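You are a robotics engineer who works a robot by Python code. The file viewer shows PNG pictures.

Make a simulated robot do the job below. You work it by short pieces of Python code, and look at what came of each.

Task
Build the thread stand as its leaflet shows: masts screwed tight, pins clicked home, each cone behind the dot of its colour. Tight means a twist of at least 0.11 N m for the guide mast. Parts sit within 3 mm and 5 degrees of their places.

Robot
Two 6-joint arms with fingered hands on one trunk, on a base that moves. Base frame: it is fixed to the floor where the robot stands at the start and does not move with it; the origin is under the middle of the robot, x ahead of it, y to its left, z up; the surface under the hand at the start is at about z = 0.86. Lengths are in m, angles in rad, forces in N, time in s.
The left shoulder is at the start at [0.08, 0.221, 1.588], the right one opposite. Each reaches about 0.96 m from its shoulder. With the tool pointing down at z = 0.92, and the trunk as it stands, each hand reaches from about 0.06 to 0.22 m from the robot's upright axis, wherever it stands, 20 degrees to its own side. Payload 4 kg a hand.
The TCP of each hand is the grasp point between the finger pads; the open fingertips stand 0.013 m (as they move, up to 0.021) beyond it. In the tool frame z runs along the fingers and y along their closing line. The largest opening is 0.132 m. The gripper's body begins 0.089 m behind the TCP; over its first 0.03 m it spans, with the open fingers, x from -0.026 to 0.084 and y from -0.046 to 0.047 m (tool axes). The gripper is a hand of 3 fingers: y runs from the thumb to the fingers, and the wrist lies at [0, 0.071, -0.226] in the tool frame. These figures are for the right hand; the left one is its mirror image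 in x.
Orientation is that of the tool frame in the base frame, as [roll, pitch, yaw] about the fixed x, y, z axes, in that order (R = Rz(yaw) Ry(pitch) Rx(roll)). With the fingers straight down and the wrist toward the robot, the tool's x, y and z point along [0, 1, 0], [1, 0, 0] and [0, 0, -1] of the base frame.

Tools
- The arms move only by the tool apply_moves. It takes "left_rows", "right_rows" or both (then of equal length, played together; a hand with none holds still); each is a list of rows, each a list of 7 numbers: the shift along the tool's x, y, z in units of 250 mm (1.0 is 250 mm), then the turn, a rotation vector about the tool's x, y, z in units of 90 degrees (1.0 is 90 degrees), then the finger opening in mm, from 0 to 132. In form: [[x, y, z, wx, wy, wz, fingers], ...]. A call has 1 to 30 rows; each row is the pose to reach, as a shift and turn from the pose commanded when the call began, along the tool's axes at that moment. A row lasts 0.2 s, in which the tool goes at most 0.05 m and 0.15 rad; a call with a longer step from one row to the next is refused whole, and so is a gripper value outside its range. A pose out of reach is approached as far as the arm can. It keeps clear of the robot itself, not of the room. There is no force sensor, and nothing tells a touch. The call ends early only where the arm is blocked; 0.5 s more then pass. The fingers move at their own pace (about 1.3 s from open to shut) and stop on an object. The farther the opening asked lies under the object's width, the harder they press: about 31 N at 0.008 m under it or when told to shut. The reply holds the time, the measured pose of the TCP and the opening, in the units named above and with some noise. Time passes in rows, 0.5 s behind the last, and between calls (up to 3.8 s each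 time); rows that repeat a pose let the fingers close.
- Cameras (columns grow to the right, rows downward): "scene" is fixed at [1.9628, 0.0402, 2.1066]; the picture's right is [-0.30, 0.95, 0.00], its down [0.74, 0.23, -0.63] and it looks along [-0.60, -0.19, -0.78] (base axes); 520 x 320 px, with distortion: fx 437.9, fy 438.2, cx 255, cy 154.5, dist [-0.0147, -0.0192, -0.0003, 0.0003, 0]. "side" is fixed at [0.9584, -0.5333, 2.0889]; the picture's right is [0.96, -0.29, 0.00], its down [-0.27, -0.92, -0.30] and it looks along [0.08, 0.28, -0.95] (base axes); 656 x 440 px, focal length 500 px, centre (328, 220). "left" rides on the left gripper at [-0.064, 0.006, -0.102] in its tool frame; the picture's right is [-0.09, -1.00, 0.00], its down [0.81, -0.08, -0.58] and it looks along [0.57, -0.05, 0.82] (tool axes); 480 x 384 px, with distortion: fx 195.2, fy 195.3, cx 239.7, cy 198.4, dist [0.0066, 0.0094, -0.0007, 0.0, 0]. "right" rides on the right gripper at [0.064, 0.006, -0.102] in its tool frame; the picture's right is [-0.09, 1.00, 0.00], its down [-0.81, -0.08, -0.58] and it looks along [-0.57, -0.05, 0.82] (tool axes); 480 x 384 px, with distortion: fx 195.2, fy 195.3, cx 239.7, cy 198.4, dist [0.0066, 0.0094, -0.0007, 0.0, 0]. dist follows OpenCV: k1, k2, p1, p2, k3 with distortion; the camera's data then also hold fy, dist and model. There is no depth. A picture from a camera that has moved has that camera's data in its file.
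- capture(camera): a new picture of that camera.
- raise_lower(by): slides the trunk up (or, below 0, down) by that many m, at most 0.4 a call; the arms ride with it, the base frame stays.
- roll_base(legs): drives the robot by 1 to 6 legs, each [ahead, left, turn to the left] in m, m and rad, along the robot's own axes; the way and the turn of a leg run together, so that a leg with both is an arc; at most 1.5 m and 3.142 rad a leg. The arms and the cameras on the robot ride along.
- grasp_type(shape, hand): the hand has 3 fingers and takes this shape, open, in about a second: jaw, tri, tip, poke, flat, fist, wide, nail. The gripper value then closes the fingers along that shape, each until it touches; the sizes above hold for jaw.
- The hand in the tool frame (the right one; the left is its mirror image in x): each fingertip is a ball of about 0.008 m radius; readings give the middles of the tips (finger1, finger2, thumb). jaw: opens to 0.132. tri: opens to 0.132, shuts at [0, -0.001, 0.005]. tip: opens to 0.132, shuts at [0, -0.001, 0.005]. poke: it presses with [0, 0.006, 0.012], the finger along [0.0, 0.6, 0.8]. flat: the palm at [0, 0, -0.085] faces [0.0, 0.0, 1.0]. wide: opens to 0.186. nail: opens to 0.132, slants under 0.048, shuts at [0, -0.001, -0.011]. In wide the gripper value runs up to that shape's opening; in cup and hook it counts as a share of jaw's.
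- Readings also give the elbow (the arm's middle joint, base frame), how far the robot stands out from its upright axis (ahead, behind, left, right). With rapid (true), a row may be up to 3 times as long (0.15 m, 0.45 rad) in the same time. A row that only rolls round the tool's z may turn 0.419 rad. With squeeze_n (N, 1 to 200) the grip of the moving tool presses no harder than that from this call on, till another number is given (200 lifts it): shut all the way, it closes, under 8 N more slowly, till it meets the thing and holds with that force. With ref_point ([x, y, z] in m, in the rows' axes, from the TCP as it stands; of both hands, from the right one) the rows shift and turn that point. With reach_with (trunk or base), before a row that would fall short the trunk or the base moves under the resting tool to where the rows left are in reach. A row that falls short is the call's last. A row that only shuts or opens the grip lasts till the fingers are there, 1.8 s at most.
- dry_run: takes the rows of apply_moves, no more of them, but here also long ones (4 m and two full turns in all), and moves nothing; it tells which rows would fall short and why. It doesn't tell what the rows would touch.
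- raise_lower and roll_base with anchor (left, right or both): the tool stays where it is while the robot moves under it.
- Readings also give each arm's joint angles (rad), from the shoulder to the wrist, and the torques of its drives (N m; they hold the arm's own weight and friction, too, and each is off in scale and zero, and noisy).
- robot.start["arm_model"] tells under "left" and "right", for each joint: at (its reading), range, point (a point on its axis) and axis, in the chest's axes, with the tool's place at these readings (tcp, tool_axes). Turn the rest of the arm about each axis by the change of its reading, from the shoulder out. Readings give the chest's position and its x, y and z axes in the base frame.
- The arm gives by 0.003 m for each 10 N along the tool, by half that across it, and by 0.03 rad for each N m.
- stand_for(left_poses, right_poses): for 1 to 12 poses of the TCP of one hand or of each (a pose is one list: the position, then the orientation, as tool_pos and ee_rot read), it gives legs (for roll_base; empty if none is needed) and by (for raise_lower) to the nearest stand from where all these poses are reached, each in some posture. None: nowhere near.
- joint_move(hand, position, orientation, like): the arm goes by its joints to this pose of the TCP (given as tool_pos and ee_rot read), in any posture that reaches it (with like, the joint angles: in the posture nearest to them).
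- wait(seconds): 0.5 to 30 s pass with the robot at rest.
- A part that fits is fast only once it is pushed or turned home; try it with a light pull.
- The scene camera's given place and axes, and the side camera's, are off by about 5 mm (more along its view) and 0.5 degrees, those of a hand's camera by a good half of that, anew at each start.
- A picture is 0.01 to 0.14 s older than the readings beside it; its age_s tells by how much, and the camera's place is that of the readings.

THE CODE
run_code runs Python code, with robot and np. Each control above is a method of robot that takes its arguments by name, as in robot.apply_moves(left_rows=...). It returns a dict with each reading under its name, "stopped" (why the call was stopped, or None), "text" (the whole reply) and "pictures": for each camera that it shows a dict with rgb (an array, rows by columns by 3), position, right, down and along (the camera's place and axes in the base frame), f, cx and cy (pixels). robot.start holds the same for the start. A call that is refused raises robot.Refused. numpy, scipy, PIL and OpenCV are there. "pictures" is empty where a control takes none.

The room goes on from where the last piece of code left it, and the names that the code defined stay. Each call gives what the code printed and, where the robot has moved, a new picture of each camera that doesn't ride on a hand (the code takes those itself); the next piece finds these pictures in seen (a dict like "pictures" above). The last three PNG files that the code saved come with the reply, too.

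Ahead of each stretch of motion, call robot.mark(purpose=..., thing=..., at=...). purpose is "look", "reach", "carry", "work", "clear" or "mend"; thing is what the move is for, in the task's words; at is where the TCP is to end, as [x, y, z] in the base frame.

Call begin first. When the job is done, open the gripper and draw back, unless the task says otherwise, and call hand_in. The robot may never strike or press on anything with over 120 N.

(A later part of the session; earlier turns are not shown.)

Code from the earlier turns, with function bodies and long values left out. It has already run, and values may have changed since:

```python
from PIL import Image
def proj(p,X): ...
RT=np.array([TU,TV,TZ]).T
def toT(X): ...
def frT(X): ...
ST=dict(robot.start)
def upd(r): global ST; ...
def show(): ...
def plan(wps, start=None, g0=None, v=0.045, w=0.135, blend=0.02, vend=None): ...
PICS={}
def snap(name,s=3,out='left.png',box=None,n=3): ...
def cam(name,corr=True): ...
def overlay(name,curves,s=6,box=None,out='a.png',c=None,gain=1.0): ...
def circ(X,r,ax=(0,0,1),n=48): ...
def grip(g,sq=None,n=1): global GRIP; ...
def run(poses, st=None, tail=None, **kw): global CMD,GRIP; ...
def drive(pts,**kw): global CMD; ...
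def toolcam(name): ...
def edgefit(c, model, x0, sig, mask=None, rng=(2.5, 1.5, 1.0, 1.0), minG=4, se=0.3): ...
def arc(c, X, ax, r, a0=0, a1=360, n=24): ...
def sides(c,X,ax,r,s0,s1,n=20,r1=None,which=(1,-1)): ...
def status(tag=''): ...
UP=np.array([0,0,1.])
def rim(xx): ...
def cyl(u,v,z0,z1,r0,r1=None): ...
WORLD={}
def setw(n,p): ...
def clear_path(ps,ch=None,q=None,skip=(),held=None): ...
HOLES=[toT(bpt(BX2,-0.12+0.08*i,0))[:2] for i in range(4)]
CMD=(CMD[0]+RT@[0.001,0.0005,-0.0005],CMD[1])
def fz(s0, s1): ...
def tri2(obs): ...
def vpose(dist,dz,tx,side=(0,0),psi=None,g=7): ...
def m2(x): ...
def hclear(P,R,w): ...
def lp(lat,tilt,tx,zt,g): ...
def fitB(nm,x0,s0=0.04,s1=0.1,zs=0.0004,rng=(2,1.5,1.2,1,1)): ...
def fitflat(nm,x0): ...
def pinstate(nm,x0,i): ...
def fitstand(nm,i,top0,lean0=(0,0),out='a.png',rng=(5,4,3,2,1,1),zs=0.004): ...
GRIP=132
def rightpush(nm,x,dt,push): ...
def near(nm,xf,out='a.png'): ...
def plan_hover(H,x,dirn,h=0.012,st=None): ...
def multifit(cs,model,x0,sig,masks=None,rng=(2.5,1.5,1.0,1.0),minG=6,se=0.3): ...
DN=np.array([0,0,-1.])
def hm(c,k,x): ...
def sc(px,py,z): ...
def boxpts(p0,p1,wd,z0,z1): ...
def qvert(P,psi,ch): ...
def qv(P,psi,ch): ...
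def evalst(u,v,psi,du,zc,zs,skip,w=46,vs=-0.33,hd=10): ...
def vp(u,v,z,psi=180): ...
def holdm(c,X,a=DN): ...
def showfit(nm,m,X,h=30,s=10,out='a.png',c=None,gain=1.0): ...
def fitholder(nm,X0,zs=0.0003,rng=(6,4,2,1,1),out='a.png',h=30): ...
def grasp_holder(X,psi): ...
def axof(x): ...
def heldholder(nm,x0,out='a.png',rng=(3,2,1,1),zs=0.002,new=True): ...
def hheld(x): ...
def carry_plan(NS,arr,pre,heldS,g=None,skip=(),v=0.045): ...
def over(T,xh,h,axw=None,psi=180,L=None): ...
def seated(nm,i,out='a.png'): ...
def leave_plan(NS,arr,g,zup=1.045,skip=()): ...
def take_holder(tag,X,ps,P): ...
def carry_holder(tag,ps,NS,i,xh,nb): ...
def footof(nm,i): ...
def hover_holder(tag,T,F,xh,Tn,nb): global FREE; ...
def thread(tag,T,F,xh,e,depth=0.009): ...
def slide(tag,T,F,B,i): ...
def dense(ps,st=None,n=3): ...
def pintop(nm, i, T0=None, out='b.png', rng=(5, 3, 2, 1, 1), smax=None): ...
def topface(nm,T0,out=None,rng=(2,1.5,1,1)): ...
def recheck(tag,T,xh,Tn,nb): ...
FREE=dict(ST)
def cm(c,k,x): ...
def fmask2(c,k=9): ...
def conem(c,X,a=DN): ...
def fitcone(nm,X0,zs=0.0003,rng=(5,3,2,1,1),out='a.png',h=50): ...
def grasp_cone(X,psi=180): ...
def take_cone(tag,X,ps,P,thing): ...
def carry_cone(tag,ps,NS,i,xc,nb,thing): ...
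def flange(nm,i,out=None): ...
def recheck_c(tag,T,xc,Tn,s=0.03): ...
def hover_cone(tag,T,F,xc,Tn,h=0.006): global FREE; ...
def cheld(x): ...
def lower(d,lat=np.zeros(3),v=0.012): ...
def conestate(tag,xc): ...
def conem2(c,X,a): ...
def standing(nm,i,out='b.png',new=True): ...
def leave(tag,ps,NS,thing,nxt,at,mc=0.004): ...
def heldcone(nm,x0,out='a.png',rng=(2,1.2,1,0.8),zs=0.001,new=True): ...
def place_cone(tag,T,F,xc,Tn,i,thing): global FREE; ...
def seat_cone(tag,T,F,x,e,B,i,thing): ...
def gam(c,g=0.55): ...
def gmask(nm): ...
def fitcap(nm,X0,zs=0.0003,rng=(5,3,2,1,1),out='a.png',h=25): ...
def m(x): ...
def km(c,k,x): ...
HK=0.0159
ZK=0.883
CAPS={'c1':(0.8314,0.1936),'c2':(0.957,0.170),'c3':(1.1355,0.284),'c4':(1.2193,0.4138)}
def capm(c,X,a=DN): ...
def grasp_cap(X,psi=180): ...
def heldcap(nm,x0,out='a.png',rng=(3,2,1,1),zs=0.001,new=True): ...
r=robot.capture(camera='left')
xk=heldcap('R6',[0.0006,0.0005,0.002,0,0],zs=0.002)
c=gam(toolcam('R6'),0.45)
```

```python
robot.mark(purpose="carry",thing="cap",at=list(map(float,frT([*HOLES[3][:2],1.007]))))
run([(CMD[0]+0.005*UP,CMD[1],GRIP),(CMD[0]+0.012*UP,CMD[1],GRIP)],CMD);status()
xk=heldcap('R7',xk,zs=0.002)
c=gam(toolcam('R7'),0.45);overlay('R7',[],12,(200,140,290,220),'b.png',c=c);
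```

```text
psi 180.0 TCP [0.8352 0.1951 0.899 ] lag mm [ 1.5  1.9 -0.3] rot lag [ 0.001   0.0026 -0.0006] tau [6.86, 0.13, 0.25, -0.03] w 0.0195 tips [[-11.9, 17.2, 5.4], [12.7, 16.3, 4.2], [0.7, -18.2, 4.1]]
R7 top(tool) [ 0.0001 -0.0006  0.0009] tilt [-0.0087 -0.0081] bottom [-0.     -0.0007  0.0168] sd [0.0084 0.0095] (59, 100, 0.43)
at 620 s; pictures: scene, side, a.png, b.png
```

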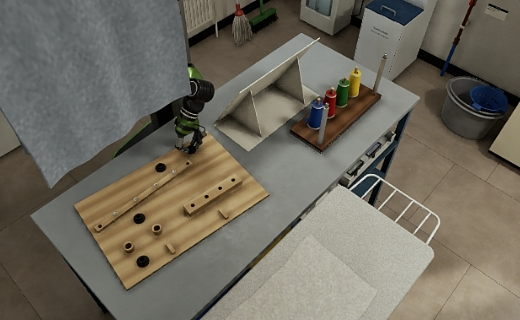

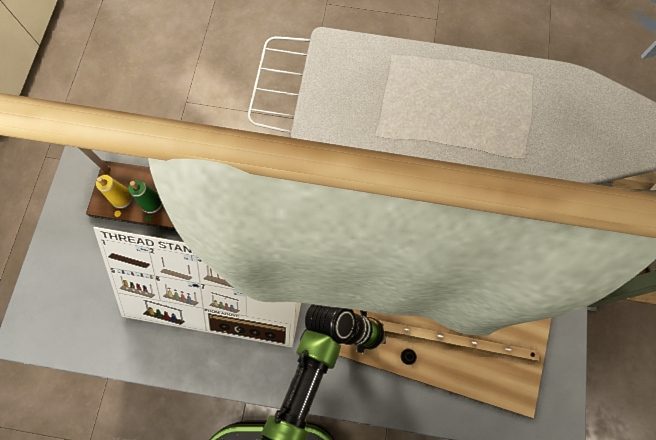

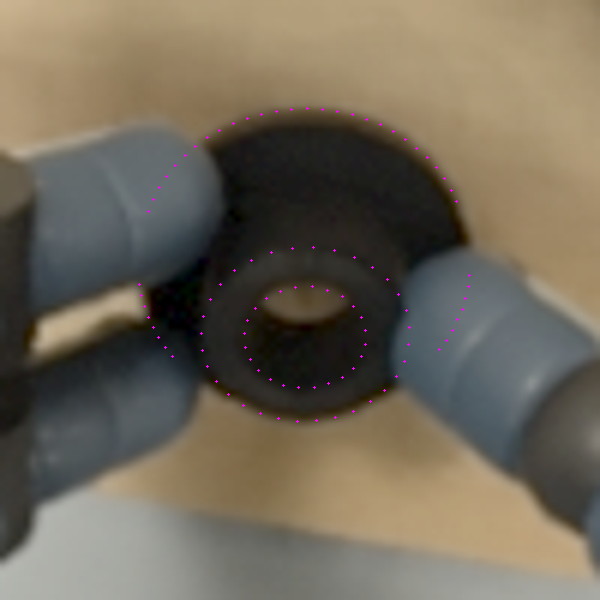

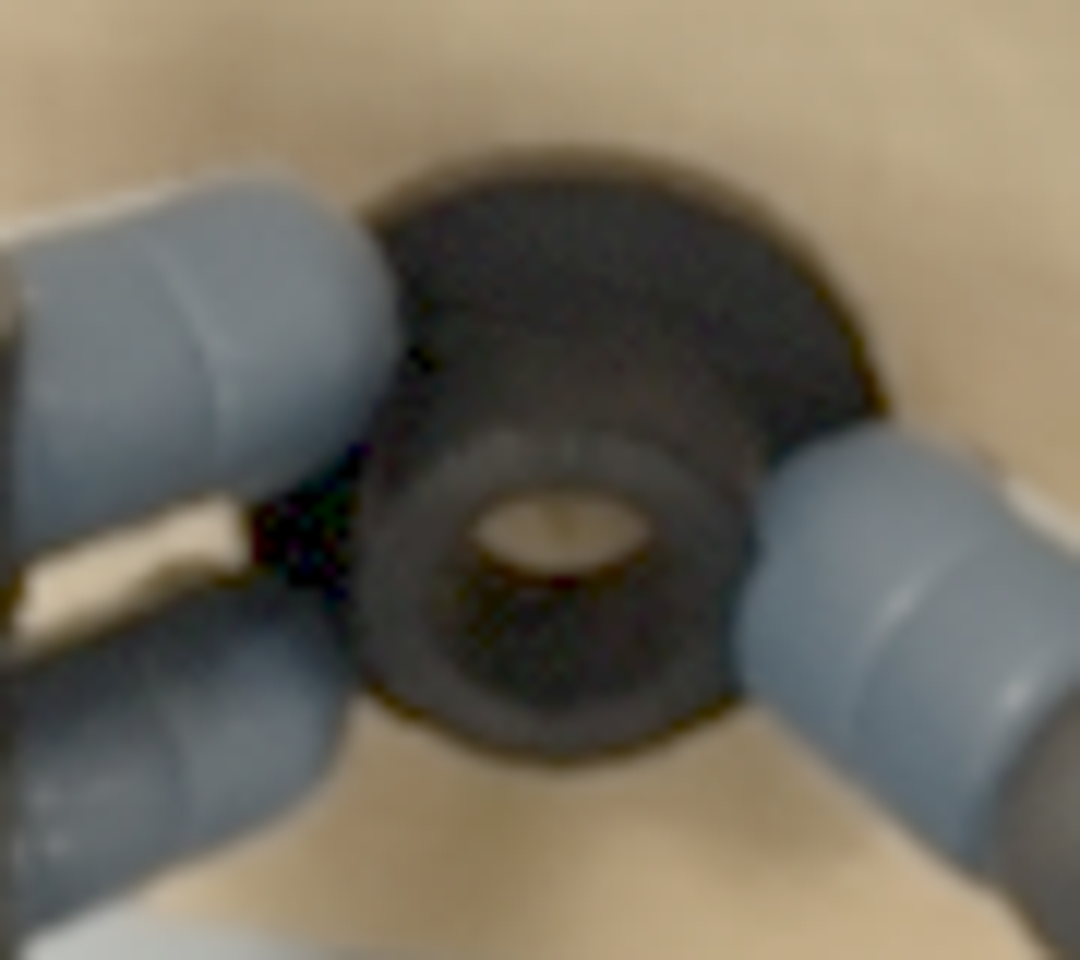

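```python
upd(robot.wait(seconds=3));status()
xk2=heldcap('R8',xk,zs=0.002)
a=PICS['R7']['rgb'][140:220,200:290].astype(float);b=PICS['R8']['rgb'][140:220,200:290].astype(float)
print('diff',np.abs(a-b).mean(),np.abs(a-b).max())
Image.fromarray(np.clip(128+4*(b-a),0,255).astype(np.uint8)).resize((900,800),Image.NEAREST).save('b.png')
```

```text
psi 179.9 TCP [0.8353 0.1951 0.8992] lag mm [ 1.6  1.9 -0.1] rot lag [ 0.001   0.0026 -0.0026] tau [6.53, 0.17, 0.28, -0.08] w 0.0195 tips [[-11.9, 17.2, 5.4], [12.7, 16.3, 4.2], [0.7, -18.2, 4.1]]
R8 top(tool) [ 0.0002 -0.0002  0.0007] tilt [-0.03   -0.0334] bottom [-0.0002 -0.0007  0.0166] sd [0.0088 0.0088] (64, 100, 0.42)
diff 2.5524074074074075 12.0
at 623 s; pictures: scene, side, a.png, b.png
```

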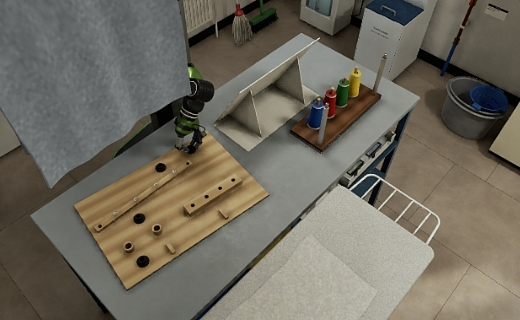

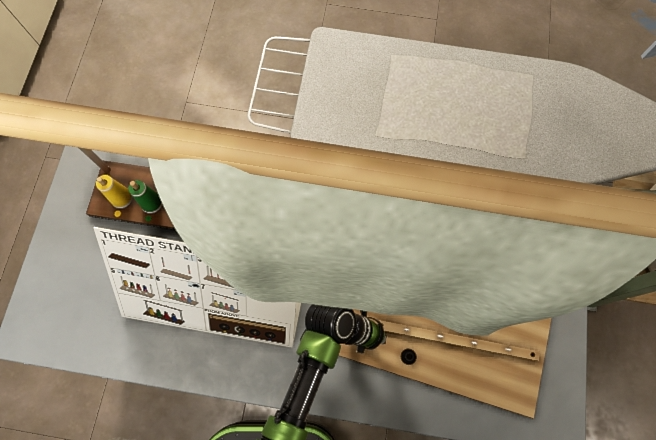

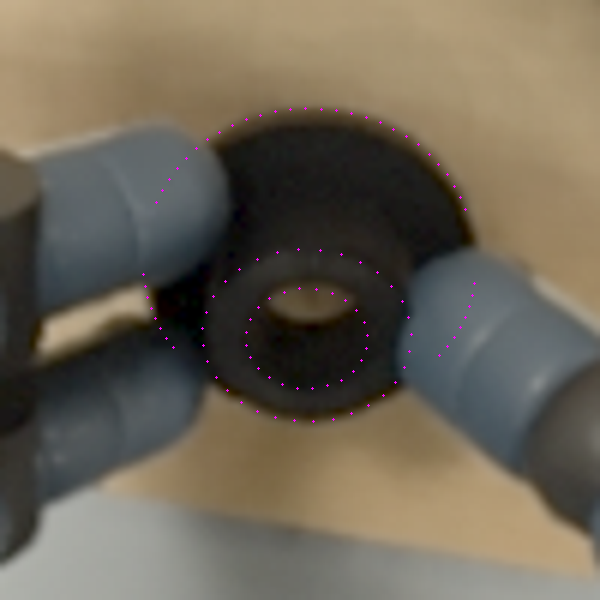

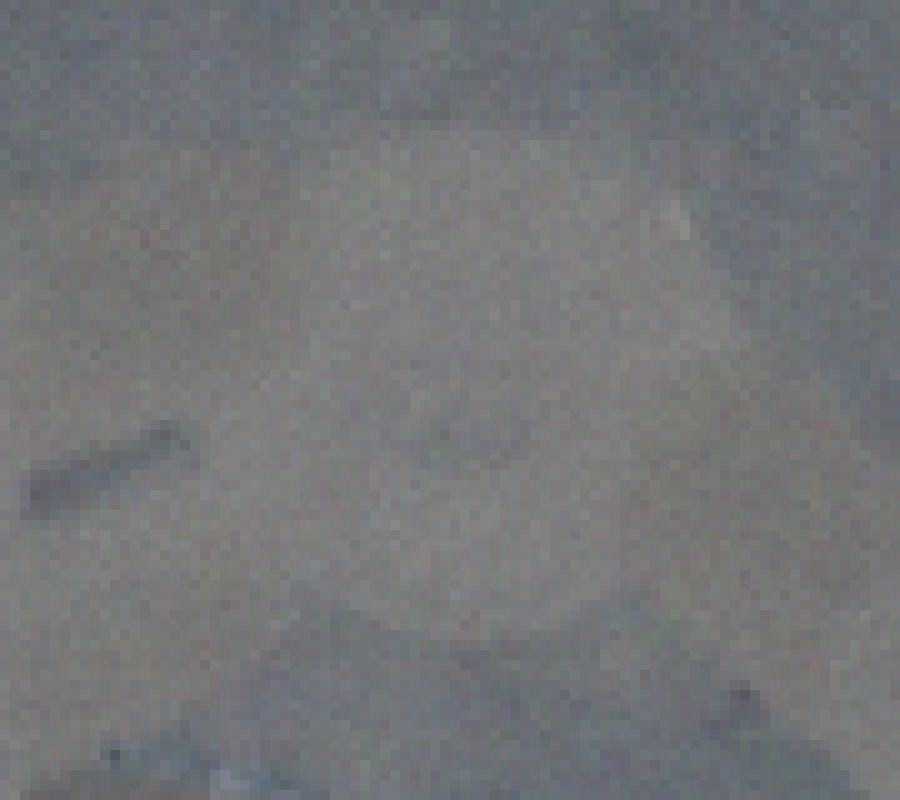

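```python
WORLD.pop('c1',None)
def capm2(c,X,a):
    X=np.array(X);return [arc(c,X,a,0.0108,120,240,16),arc(c,X,a,0.0065,-45,45,12),arc(c,X+a*HK,a,0.0065,135,225,12),arc(c,X+a*HK,a,0.0187,-70,70,28),arc(c,X+a*0.0121,a,0.0187,75,105,6),arc(c,X+a*0.0121,a,0.0187,-105,-75,6)]
def heldcap(nm,x0,out='a.png',rng=(2,1.2,1,0.8),zs=0.0007,new=True):
    if new: snap(nm,out=None)
    c=gam(toolcam(nm),0.8);m=lambda x:capm2(c,np.array(x[:3]),axof(x))
    x,sd,info=edgefit(c,m,x0,[.002,.002,zs,.04,.04],gmask(nm),rng=rng,minG=3)
    print(nm,'top(tool)',x[:3],'tilt',x[3:],'bottom',x[:3]+axof(x)*HK,'sd',sd[2:],info)
    if out: showfit(nm,m(x),x[:3]+[0,0,0.007],40,8,out,c=gam(toolcam(nm)))
    return x
xk=heldcap('R8',[0.0002,-0.0005,0.001,0,0],new=False,out='c.png')
def kheld(x): return np.vstack([[*(x[:3]+axof(x)*0.013+r*np.array([np.cos(t),np.sin(t),0])),0.003] for r in (0.016,0.008) for t in np.arange(0,6.28,0.3)])
NS=(0.24,-0.33,10);ZTK=1.065
ps=carry_plan(NS,vp(HOLES[3][0],0.408,ZTK),[(CMD[0]+0.05*UP,CMD[1],GRIP)],kheld(xk),v=0.04)
info=clear_path(dense(ps),held=kheld(xk))[0];print(info);assert info['clear'][0]>0.015
def conetop(nm,i,out=None,arcs=((0,360),)):
    c=cam(nm);m=lambda x:[arc(c,[x[0],x[1],0.9902],DN,0.0192,a,b,int((b-a)/8)) for a,b in arcs]
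    x,sd,info=edgefit(c,m,frT([*HOLES[i][:2],0.99])[:2],[.003,.003],gmask(nm),rng=(2,1.5,1,1));K=np.array([*x,0.9902]);print('cone',i+1,'top',toT(K),info)
    if out: showfit(nm,m(x),K,35,9,out)
    return K
def carry_cap(tag,ps,NS,i,xk):
    robot.mark(purpose="carry",thing="cap",at=list(map(float,frT([*HOLES[i][:2],1.007]))))
    run(ps,CMD);x=heldcap(tag+'a',xk,out=None);status()
    assert abs(x[:3]-xk[:3]).max()<0.0015 and abs(x[3:]).max()<0.12
    drive([NS]);show();x=heldcap(tag+'b',x);return x
xk=carry_cap('R9',ps,NS,3,xk)
K=conetop('R9b',3,'b.png')
```

```text
R8 top(tool) [-0.0003 -0.0007  0.0003] tilt [ 0.0447 -0.0219] bottom [ 0.0004 -0.001   0.0162] sd [0.0002 0.006  0.0096] (61, 80, 0.37)
{'n': 9, 'err': 0.0, 'margin': 0.32, 'q4': 1.46, 'clear': (0.0332, 'bar'), 'at': 0} (0.0327, 'q4', np.float64(1.0)) hov [0.8412 0.4052 1.065 ]
{'n': 27, 'err': 0.0, 'margin': 0.32, 'q4': 1.46, 'clear': (0.0272, 'bar'), 'at': 0}
R9a top(tool) [-0.0007 -0.0005  0.0003] tilt [ 0.0629 -0.0398] bottom [ 0.0003 -0.0011  0.0161] sd [0.0002 0.0057 0.0089] (61, 80, 0.37)
 psi 179.9 TCP [0.8411 0.4059 1.0657] lag mm [-0.1  0.7  0.7] rot lag [0.001  0.0026 0.0003] tau [6.75, 0.24, 0.34, 0.01] w 0.0195 tips [[-11.9, 17.2, 5.4], [12.7, 16.3, 4.2], [0.0, -18.3, 2.4]]
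t 629.4 TCP(T) [0.4239 0.4094 1.0649] psi -179.9 z(T) [-0.0006  0.001  -1.    ] grip 0.0195 stand [ 0.238 -0.328  9.831] chest z 1.5693
  q [1.258, 0.375, 0.0, 1.471, 0.696, -1.691, 1.854] tau [1.78, 17.6, -0.61, 6.5, 0.13, 0.56, -0.04]
R9b top(tool) [-0.0009 -0.0004 -0.0006] tilt [ 0.0613 -0.037 ] bottom [ 0.0001 -0.001   0.0153] sd [0.0003 0.0053 0.0094] (51, 80, 0.41)
cone 4 top [0.4249 0.4372 0.9902] (39, 45, 0.3)
at 629 s; pictures: scene, side, c.png, a.png, b.png
```

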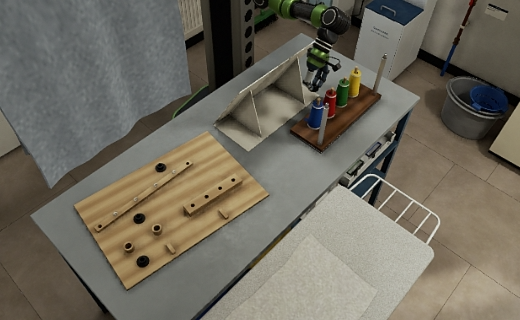

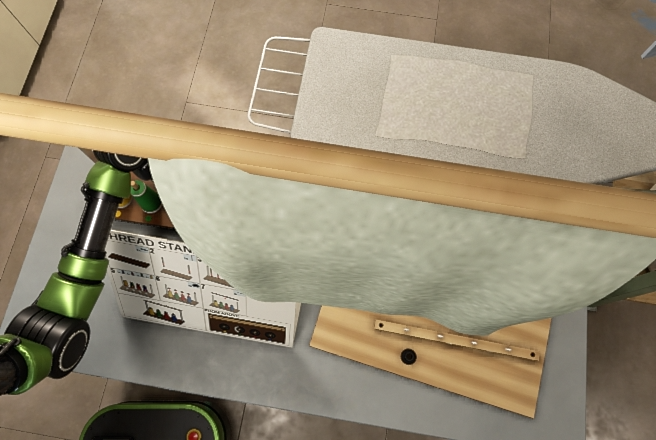

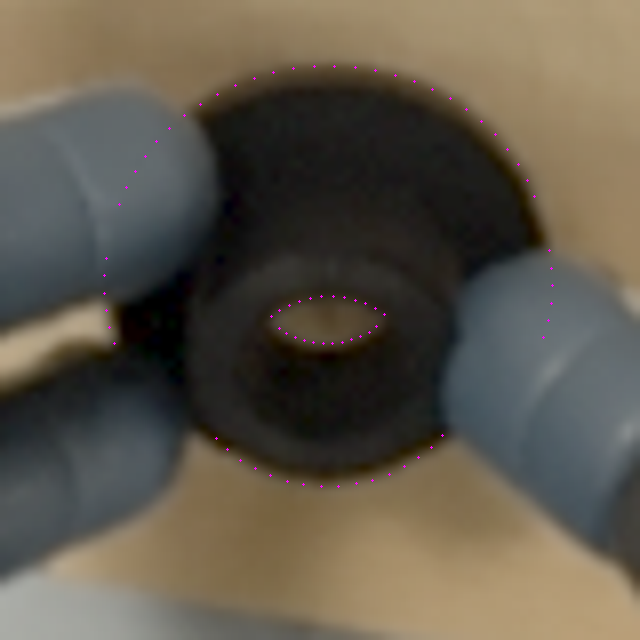

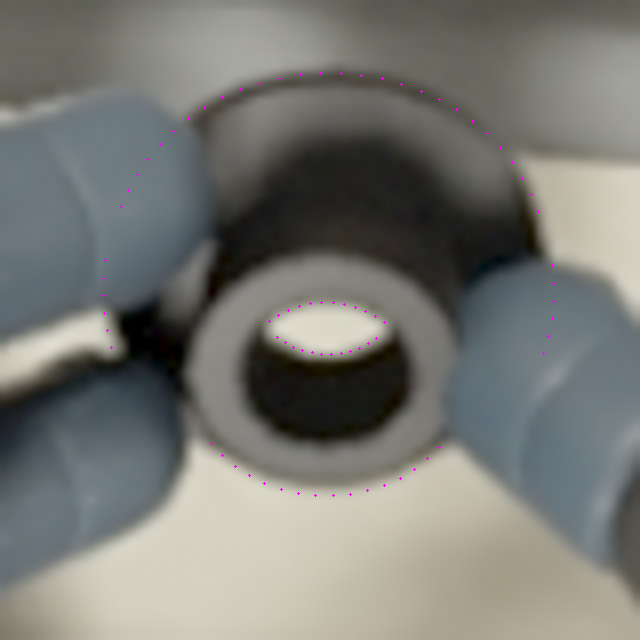

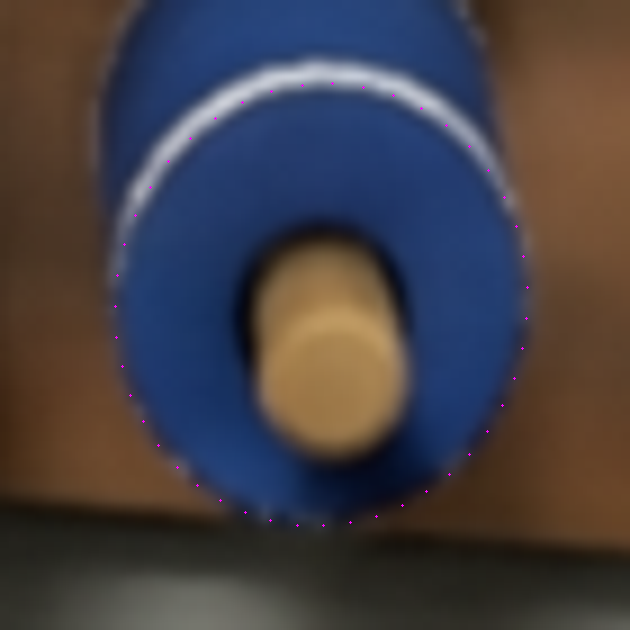

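```python
def capm3(c,X,a):
    X=np.array(X);return [arc(c,X,a,0.0109,0,360,36),arc(c,X,a,0.0065,0,360,28),arc(c,X+a*HK,a,0.0065,140,220,10),arc(c,X+a*HK,a,0.0187,-70,70,24),arc(c,X+a*0.0121,a,0.0187,75,105,6),arc(c,X+a*0.0121,a,0.0187,-105,-75,6)]
def heldcap(nm,x0,out='a.png',rng=(2,1.2,1,0.8),zs=0.0007,new=True,ts=0.03):
    if new: snap(nm,out=None)
    c=gam(toolcam(nm),0.8);m=lambda x:capm3(c,np.array(x[:3]),axof(x))
    x,sd,info=edgefit(c,m,x0,[.002,.002,zs,ts,ts],gmask(nm),rng=rng,minG=3)
    print(nm,'top(tool)',x[:3],'tilt',x[3:],'bottom',x[:3]+axof(x)*HK,'sd',sd[2:],info)
    if out: showfit(nm,m(x),x[:3]+[0,0,0.007],40,8,out,c=gam(toolcam(nm)))
    return x
xk=heldcap('R9b',[0.0,-0.0005,0.0008,0,-0.02],new=False)
def pintip(nm,i,T0,out='b.png',rng=(3,2,1,1)):
    c=cam(nm)
    def m(x):
        T=np.array([x[0],x[1],1.017]);return [arc(c,T+DN*0.0008,DN,0.0058,80,280,24)]+sides(c,T,DN,0.006,0.002,0.014,6)
    x,sd,info=edgefit(c,m,T0[:2],[.003,.003],gmask(nm),rng=rng);T=np.array([*x,1.017]);print('pin',i+1,'top',toT(T),info)
    if out: showfit(nm,m(x),T,20,15,out)
    return T
T=pintip('R9b',3,K);print('pin off cone centre',(T-K)@RT)
```

```text
R9b top(tool) [ 0.0016 -0.0008  0.0031] tilt [ 0.06   -0.0485] bottom [ 0.0025 -0.0016  0.0189] sd [0.0002 0.0044 0.007 ] (78, 110, 0.32)
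pin 4 top [0.4249 0.4382 1.017 ] (34, 36, 0.32)
pin off cone centre [0.     0.001  0.0268]
at 629 s; pictures: a.png, b.png
```

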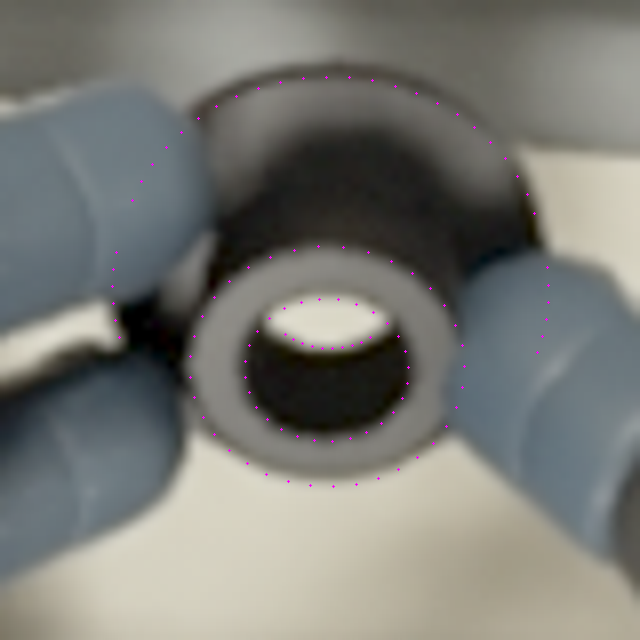

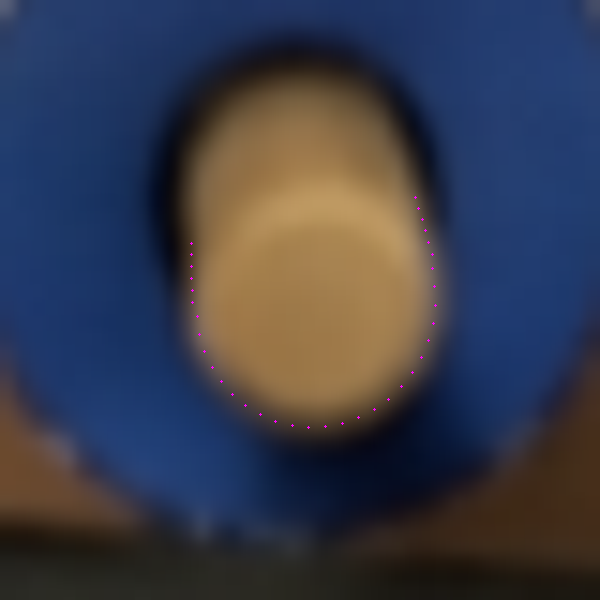

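```python
xk=np.array([0.0003,-0.0006,0.0012,0.02,-0.03])
def capcheck(tag,T,K,xk,i):
    snap(tag,out=None);c=cam(tag);B=c['t']+c['R']@(xk[:3]+axof(xk)*HK)
    K2=conetop(tag,i,None,arcs=((-75,75),));sh=(K2-K)*0.7;e=T+sh-B
    print('bottom',toT(B),'shift',(K2-K)@RT,'err',e@RT,'Fz %.1f'%fz(FREE,ST))
    tc=toolcam(tag);mm=[c['t']+a@c['R'].T for a,_ in capm3(tc,xk[:3],axof(xk))]
    uv=proj(c,B).astype(int);overlay(tag,mm+[circ(T+sh,0.0058,n=60)],10,(uv[0]-32,uv[1]-42,uv[0]+32,uv[1]+32),'a.png',c=gam(c,0.7));return e,B
def hover_cap(tag,T,K,xk,i):
    global FREE
    xx=xk.copy();P,R=over(T,xx,0.004,None,L=HK)
    ps=plan([(P+0.014*UP,R,GRIP),(P,R,GRIP)],start=CMD,v=0.022,blend=0.006);info=clear_path(dense(ps),held=kheld(xk))[0];assert info['clear'][0]>0.002,info
    run(ps,CMD);status();FREE=dict(ST);return capcheck(tag,T,K,xk,i)
e,B=hover_cap('R10',T,K,xk,3)
```

```text
psi -179.9 TCP [0.4265 0.4368 1.0371] lag mm [ 2.2 -1.7 -1. ] rot lag [0.001  0.0016 0.0007] tau [6.36, 0.11, 0.49, -0.12] w 0.0195 tips [[-11.9, 17.2, 5.4], [12.7, 16.3, 4.2], [0.0, -18.3, 2.4]]
cone 4 top [0.4259 0.4368 0.9902] (18, 18, 0.24)
bottom [0.4274 0.4364 1.0189] shift [ 0.001  -0.0004  0.    ] err [-0.0018  0.0015 -0.0019] Fz -0.0
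at 631 s; pictures: scene, side, a.png
```

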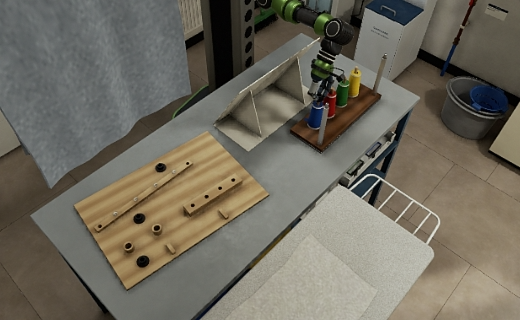

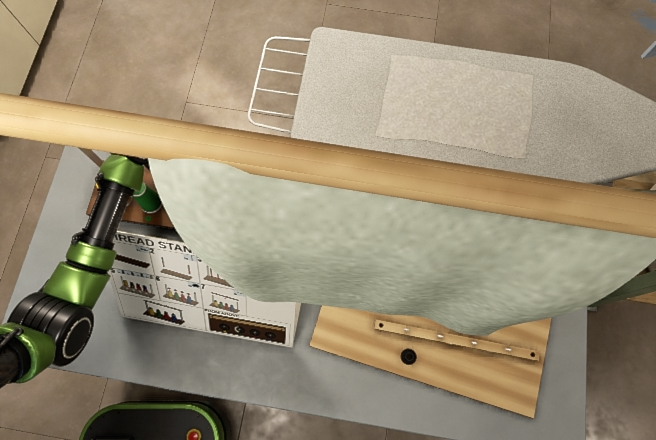

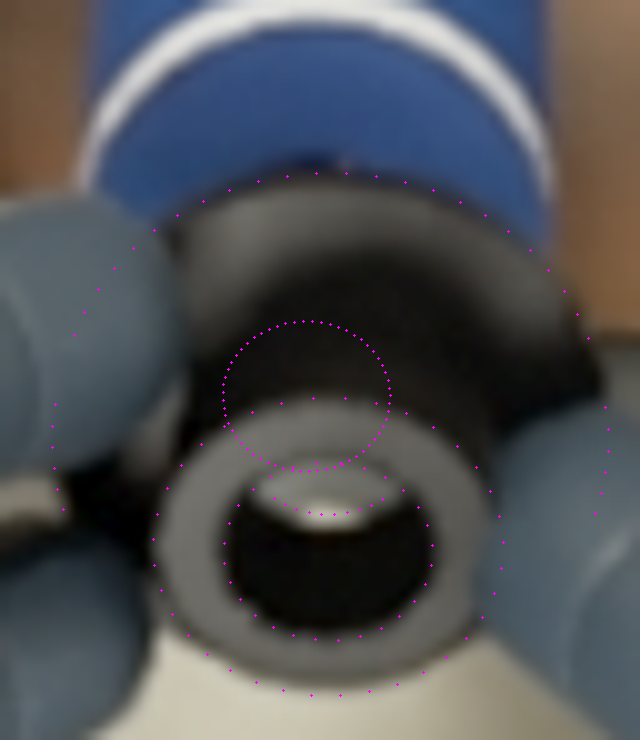

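```python
run([(CMD[0]+e*np.array([1,1,0])+0.0003*UP,CMD[1],GRIP)],CMD);status()
e,B=capcheck('R11',T,K,xk,3)
```

```text
psi -179.9 TCP [0.4245 0.439  1.0374] lag mm [ 2. -1. -1.] rot lag [0.001  0.0016 0.0007] tau [6.46, 0.11, 0.47, -0.06] w 0.0195 tips [[-11.9, 17.2, 5.4], [12.7, 16.3, 4.2], [0.0, -18.3, 2.4]]
cone 4 top [0.4253 0.4365 0.9902] (17, 18, 0.21)
bottom [0.4247 0.438  1.0192] shift [ 0.0004 -0.0007  0.    ] err [ 0.0005 -0.0002 -0.0022] Fz -0.2
at 631 s; pictures: scene, side, a.png
```

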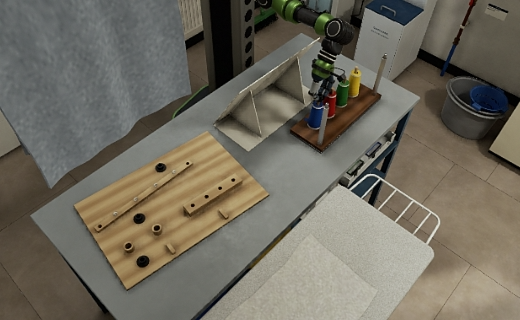

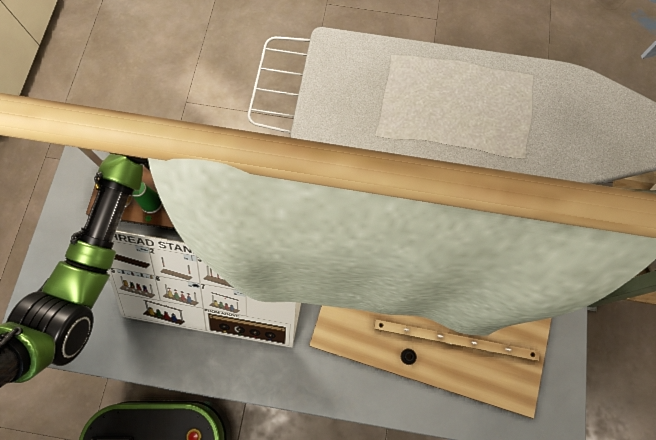

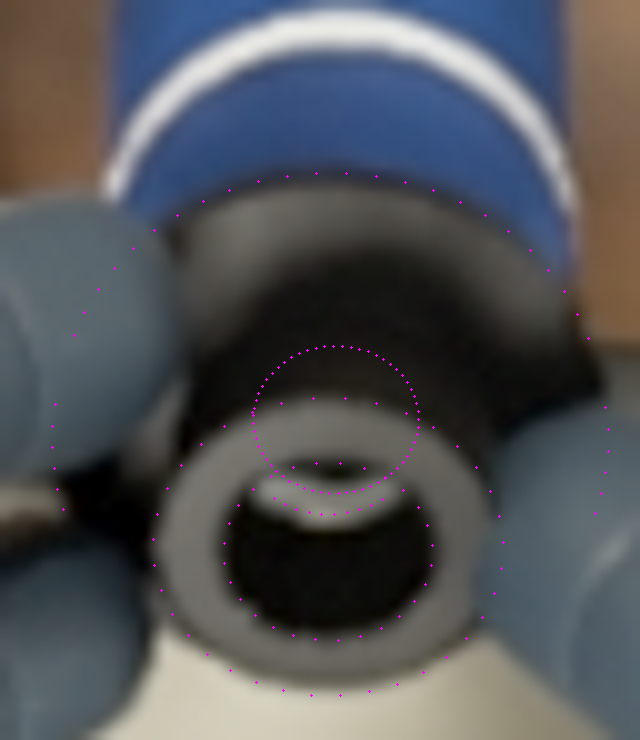

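```python
lower(0.009,RT@np.array([0.0002,0,0]),0.0045)
e,B=capcheck('R12',T,K,xk,3)
```

```text
psi -179.9 TCP [0.4245 0.4383 1.0287] lag mm [ 1.8 -1.7 -0.7] rot lag [0.001  0.0016 0.0007] tau [7.22, 0.16, 0.43, -0.04] w 0.0195 tips [[-11.9, 17.2, 5.4], [12.7, 16.3, 4.2], [0.0, -18.3, 2.4]]
cone 4 top [0.426  0.4365 0.9902] (16, 18, 0.13)
bottom [0.4257 0.4383 1.0112] shift [ 0.0012 -0.0008  0.    ] err [ 0.     -0.0006  0.0058] Fz -1.2
at 632 s; pictures: scene, side, a.png
```

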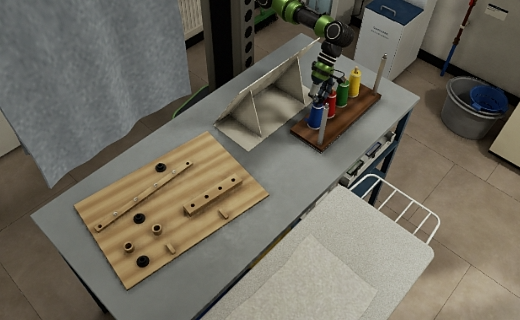

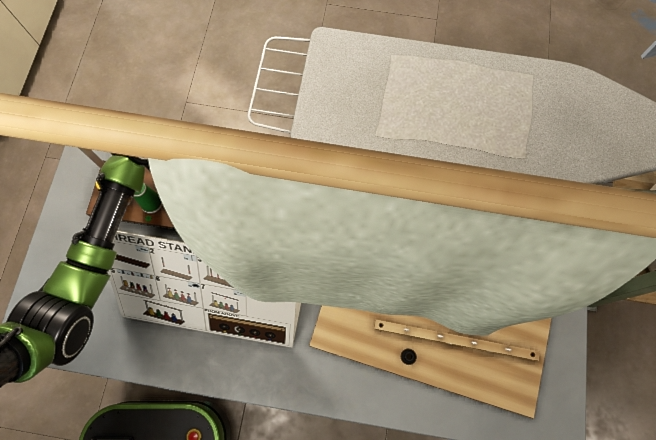

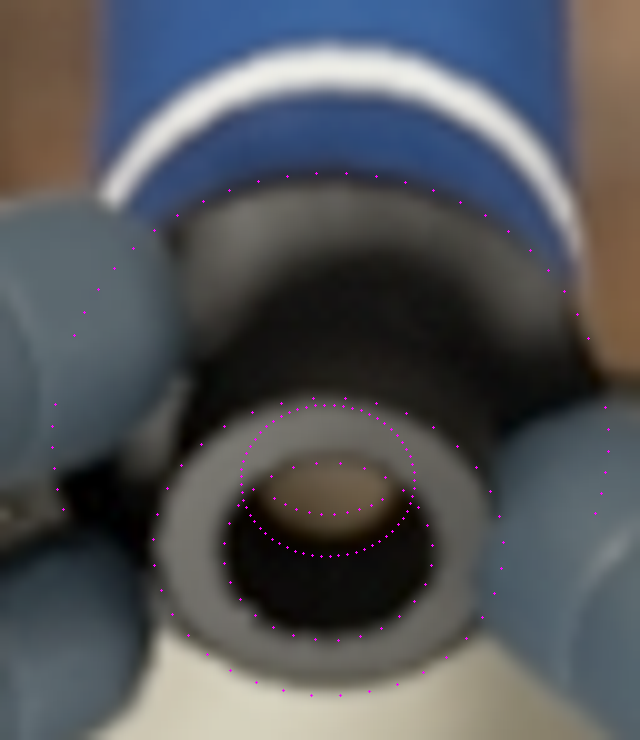

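```python
lower(B[2]-0.9885,RT@np.array([0.0002,-0.0012,0]),0.008)
e,B=capcheck('R13',T,K,xk,3)
```

```text
psi -180.0 TCP [0.4233 0.4384 1.0086] lag mm [ 0.3 -0.5  1.9] rot lag [ 0.002  -0.0004 -0.0003] tau [5.07, -0.16, 0.35, -0.04] w 0.02 tips [[-11.9, 17.2, 5.4], [12.7, 16.3, 4.2], [0.0, -18.3, 2.4]]
cone 4 top [0.4256 0.438  0.9902] (9, 18, 0.39)
bottom [0.4241 0.4377 0.9912] shift [0.0008 0.0008 0.    ] err [0.0013 0.001  0.0258] Fz 3.8
at 634 s; pictures: scene, side, a.png
```

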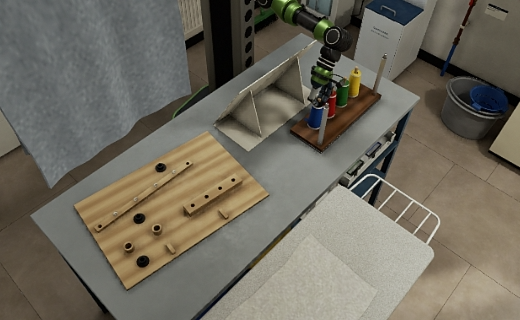

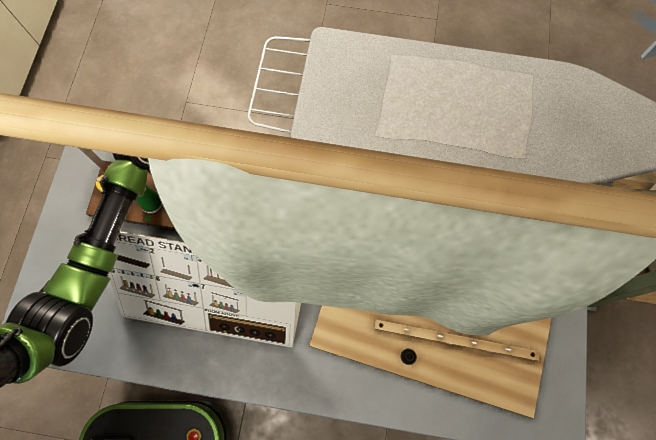

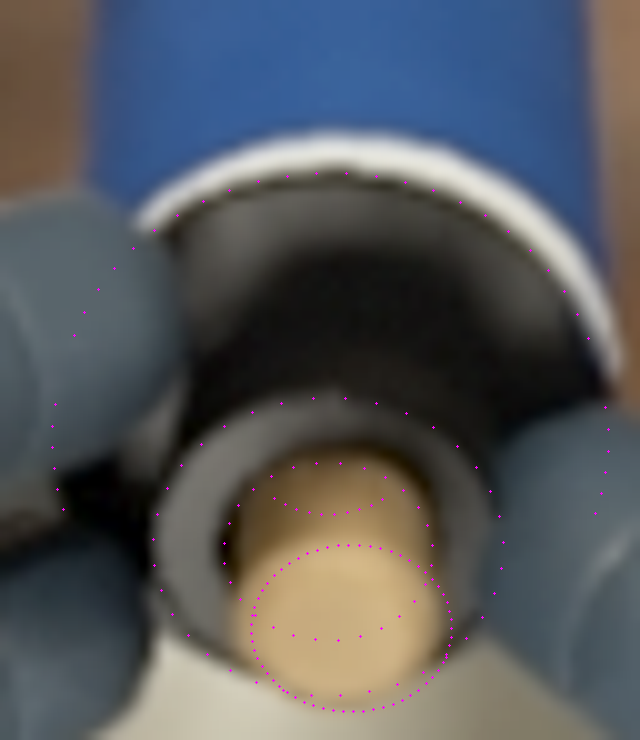

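```python
def release_cap(tag,i,lat=np.zeros(3),up=0.0028):
    robot.mark(purpose="clear",thing="cap",at=list(map(float,CMD[0])))
    run([(CMD[0]+up*UP+lat,CMD[1],GRIP)],CMD,tail=36);status();snap(tag,out=None)
    c=cam(tag);K=conetop(tag,i,None,arcs=((-75,75),));uv=proj(c,K).astype(int);overlay(tag,[],8,(uv[0]-45,uv[1]-40,uv[0]+45,uv[1]+50),'b.png',c=gam(c,0.7))
    setw('kc%d'%(i+1),np.vstack([cyl(*HOLES[i][:2],0.990,0.994,0.019),cyl(*HOLES[i][:2],0.994,1.006,0.011)]))
release_cap('R14',3,RT@np.array([0.0008,0,0]))
NS=(0.76,-0.33,10)
ps=leave_plan(NS,vp(CAPS['c2'][0],0.41,1.06),36);print(clear_path(dense(ps))[0])
```

```text
psi -180.0 TCP [0.4246 0.4384 1.0095] lag mm [ 0.8 -0.4 -0. ] rot lag [ 0.002  -0.0004 -0.0003] tau [6.72, 0.16, 0.43, -0.11] w 0.0358 tips [[-11.9, 25.6, 4.9], [12.4, 26.5, 4.7], [-0.3, -27.3, 4.2]]
cone 4 top [0.4248 0.4376 0.9902] (16, 18, 0.16)
{'n': 3, 'err': 0.0, 'margin': 0.35, 'q4': 1.26, 'clear': (0.0104, 'q4'), 'at': 0} (0.0313, 'q4', np.float64(0.04)) hov [0.4379 0.4115 1.06  ]
{'n': 9, 'err': 0.0, 'margin': 0.35, 'q4': 1.22, 'clear': (0.0052, 'kc4'), 'at': 0}
at 635 s; pictures: scene, side, b.png
```

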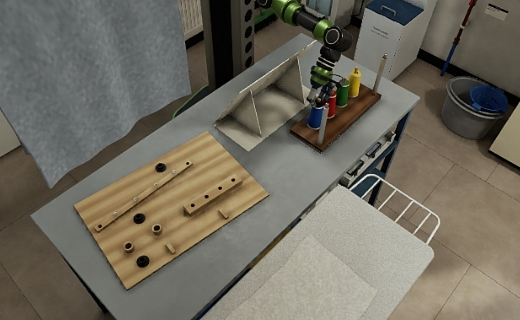

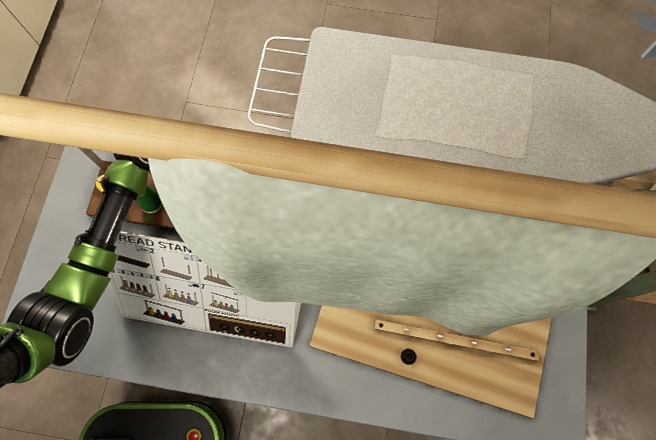

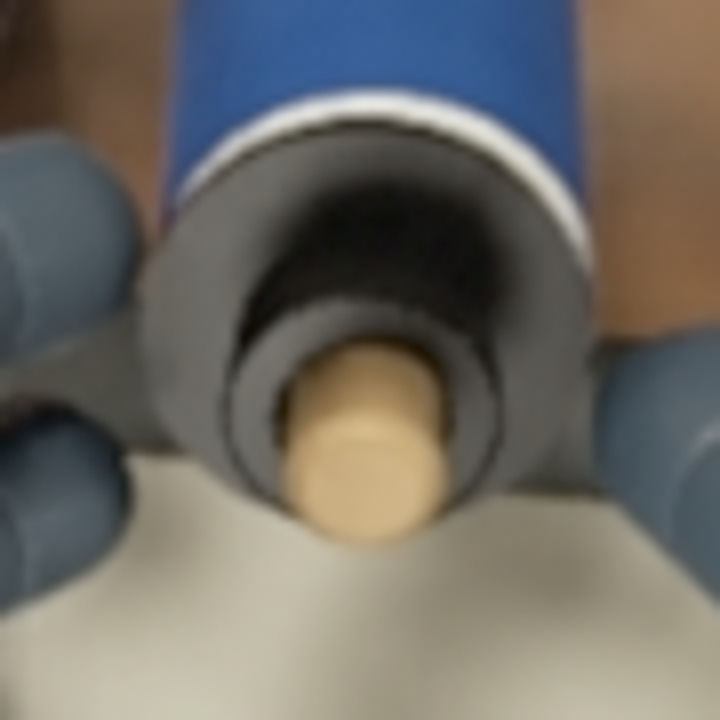

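```python
def reach_cap(tag,k):
    X=fitcap(tag+'1',frT([*CAPS[k],ZK]),out=None)
    if np.linalg.norm(X-frT([*CAPS[k],ZK]))>0.008: print('odd fit');X=frT([*CAPS[k],ZK])
    P,R=grasp_cap(X)
    ps=plan([(P+0.07*UP,R,36),(P+0.02*UP,R,36)],start=CMD,blend=0.02);info=clear_path(dense(ps),skip=(k,))[0];print(info);assert info['clear'][0]>0.015 and info['err']<1e-3
    robot.mark(purpose="reach",thing="cap",at=list(map(float,P)))
    run(ps,CMD);status();snap(tag+'2',out=None)
    X2=fitcap(tag+'2',X,zs=0.0005,h=40,rng=(7,5,3,2,1,1),out='b.png');return X2
leave('S',ps,NS,"cap","cap",frT([*CAPS['c2'],0.884]),mc=0.003)
X2=reach_cap('S','c2')
Image.fromarray(PICS['S0']['rgb']).crop((100,40,380,240)).resize((1120,800),Image.BICUBIC).save('c.png')
```

```text
t 639.3 TCP(T) [0.9609 0.4091 1.0608] psi 179.4 z(T) [-0.0026  0.003  -1.    ] grip 0.0358 stand [ 0.761 -0.333  9.831] chest z 1.5693
  q [1.236, 0.387, 0.0, 1.443, 0.693, -1.669, 1.852] tau [2.74, 16.69, -0.02, 7.05, 0.21, 0.39, -0.08]
cap [0.9568 0.1674 0.8829] tool [0.2418 0.0012 0.1771] [0.0002 0.0003 0.0003] (69, 100, 0.39)
{'n': 24, 'err': 0.0, 'margin': 0.34, 'q4': 1.46, 'clear': (0.0345, 'bar'), 'at': 23}
 psi 179.9 TCP [0.9594 0.1653 0.9068] lag mm [ 0.5 -2.1  2.7] rot lag [ 0.001  -0.0026 -0.0016] tau [6.0, 0.3, 0.43, -0.11] w 0.0358 tips [[-11.9, 25.6, 4.9], [12.4, 26.5, 4.7], [-0.3, -27.3, 4.2]]
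cap [0.9574 0.1702 0.8841] tool [-0.0051  0.0021  0.0218] [0.     0.0001 0.0002] (86, 100, 0.37)
at 641 s; pictures: scene, side, b.png, c.png
```

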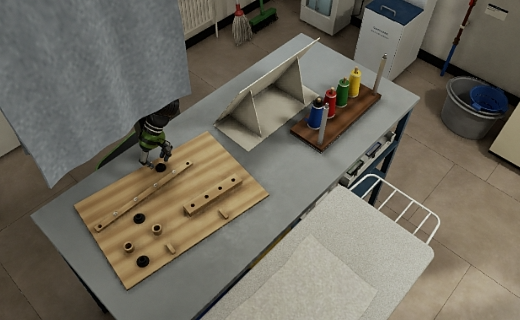

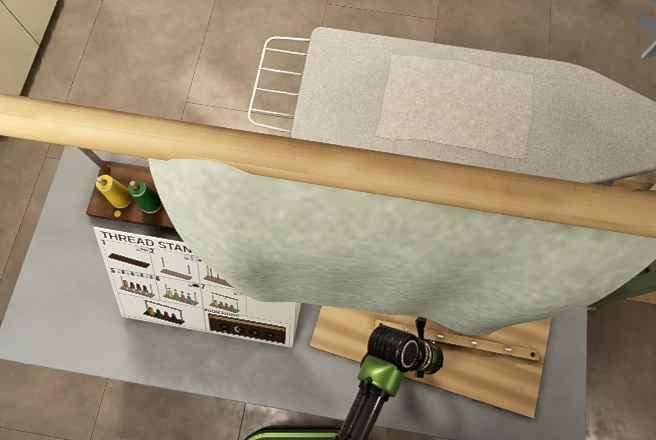

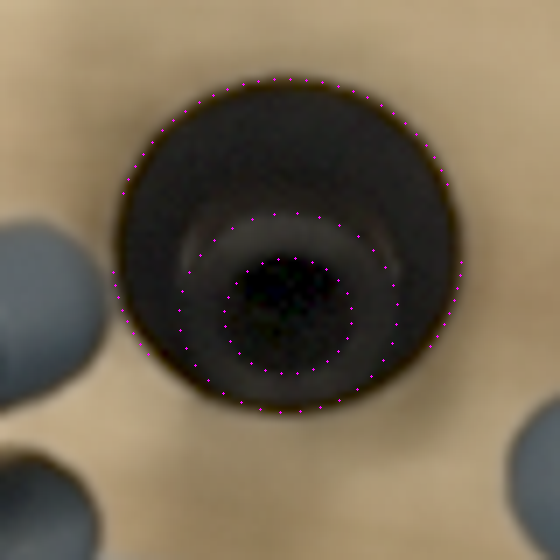

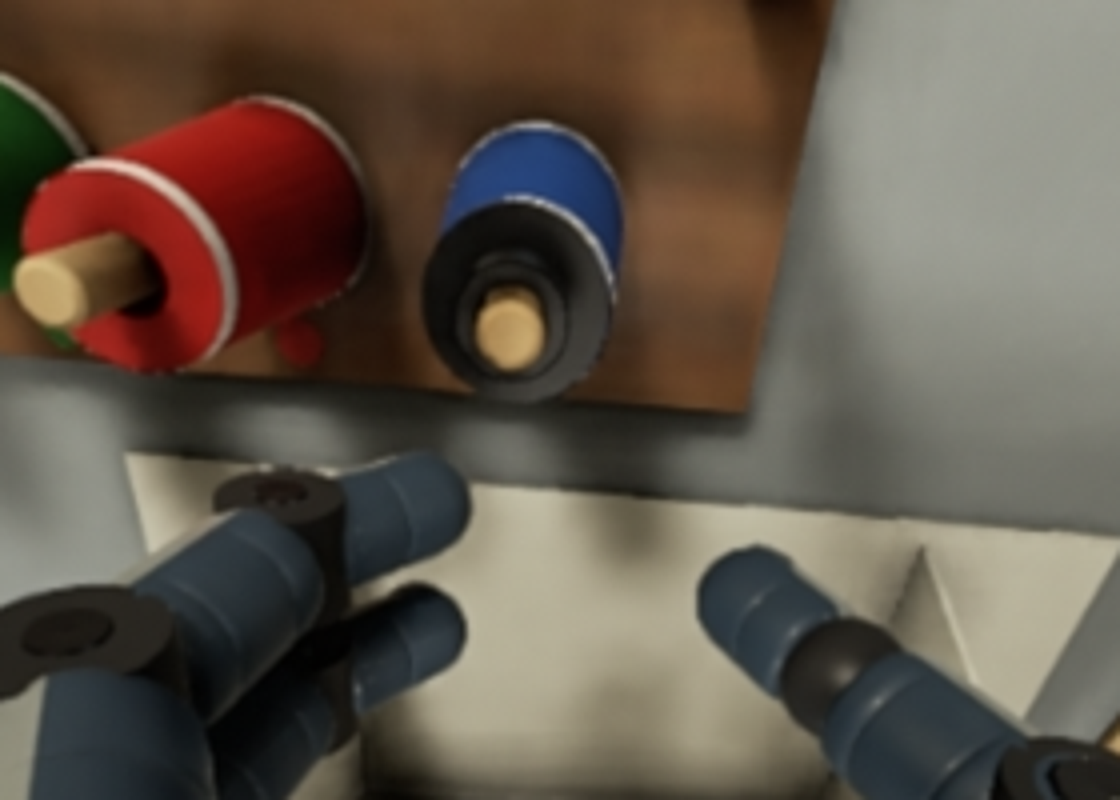

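```python
def take_cap(tag,X2):
    c=cam(tag+'2');d=X2+0.001*UP-c['R']@np.array([0,0.0015,0])-c['t']
    run([(CMD[0]+d*np.array([1,1,0.55]),CMD[1],33),(CMD[0]+d,CMD[1],30)],CMD);status();snap(tag+'3',out=None)
    X3=fitcap(tag+'3',X2,zs=0.0007,h=50,rng=(4,3,2,1,1),out='b.png');c=cam(tag+'3');t=(X3-c['t'])@c['R'];e=t-np.array([0,0.0015,0.0008]);print('offset',e)
    assert abs(e).max()<0.005
    if abs(e[:2]).max()>0.0016 or abs(e[2])>0.0012: run([(CMD[0]+CMD[1]@(e*[1,1,0.8]),CMD[1],GRIP)],CMD,tail=11,squeeze_n=6)
    else: grip(11,sq=6)
    status();return heldcap0(tag+'4',[0,0.0005,0.001,0,0])
def heldcap0(nm,x0,out='a.png',rng=(3,2,1,1),zs=0.0015,new=True):
    if new: snap(nm,out=None)
    c=gam(toolcam(nm));m=lambda x:capm(c,np.array(x[:3]),axof(x))
    x,sd,info=edgefit(c,m,x0,[.003,.003,zs,.05,.05],gmask(nm),rng=rng,minG=3)
    print(nm,'top(tool)',x[:3],'tilt',x[3:],'bottom',x[:3]+axof(x)*HK,info)
    if out: showfit(nm,m(x),x[:3]+[0,0,0.007],40,8,out,c=c)
    return x
xk=take_cap('S',X2)
```

```text
psi 179.9 TCP [0.9587 0.1713 0.8829] lag mm [ 0.3 -1.2 -0.4] rot lag [ 0.001  -0.0026 -0.0016] tau [5.96, 0.14, 0.44, 0.02] w 0.0313 tips [[-11.8, 22.9, 4.3], [11.9, 22.7, 4.9], [-0.3, -24.3, 4.0]]
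cap [0.9564 0.1704 0.8841] tool [ 0.0009  0.0024 -0.001 ] [0.0001 0.0001 0.0002] (79, 100, 0.46)
offset [ 0.0009  0.0009 -0.0018]
 psi -180.0 TCP [0.9583 0.1707 0.8859] lag mm [ 0.8 -0.9  1.2] rot lag [ 0.001  -0.0026  0.0004] tau [6.24, 0.19, 0.33, -0.07] w 0.0185 tips [[-12.5, 18.1, 5.0], [12.7, 14.9, 5.0], [-0.4, -17.2, 4.5]]
S4 top(tool) [-0.0019  0.0009  0.0015] tilt [-0.0485 -0.0423] bottom [-0.0026  0.0002  0.0174] (68, 100, 0.35)
at 644 s; pictures: scene, side, b.png, a.png
```

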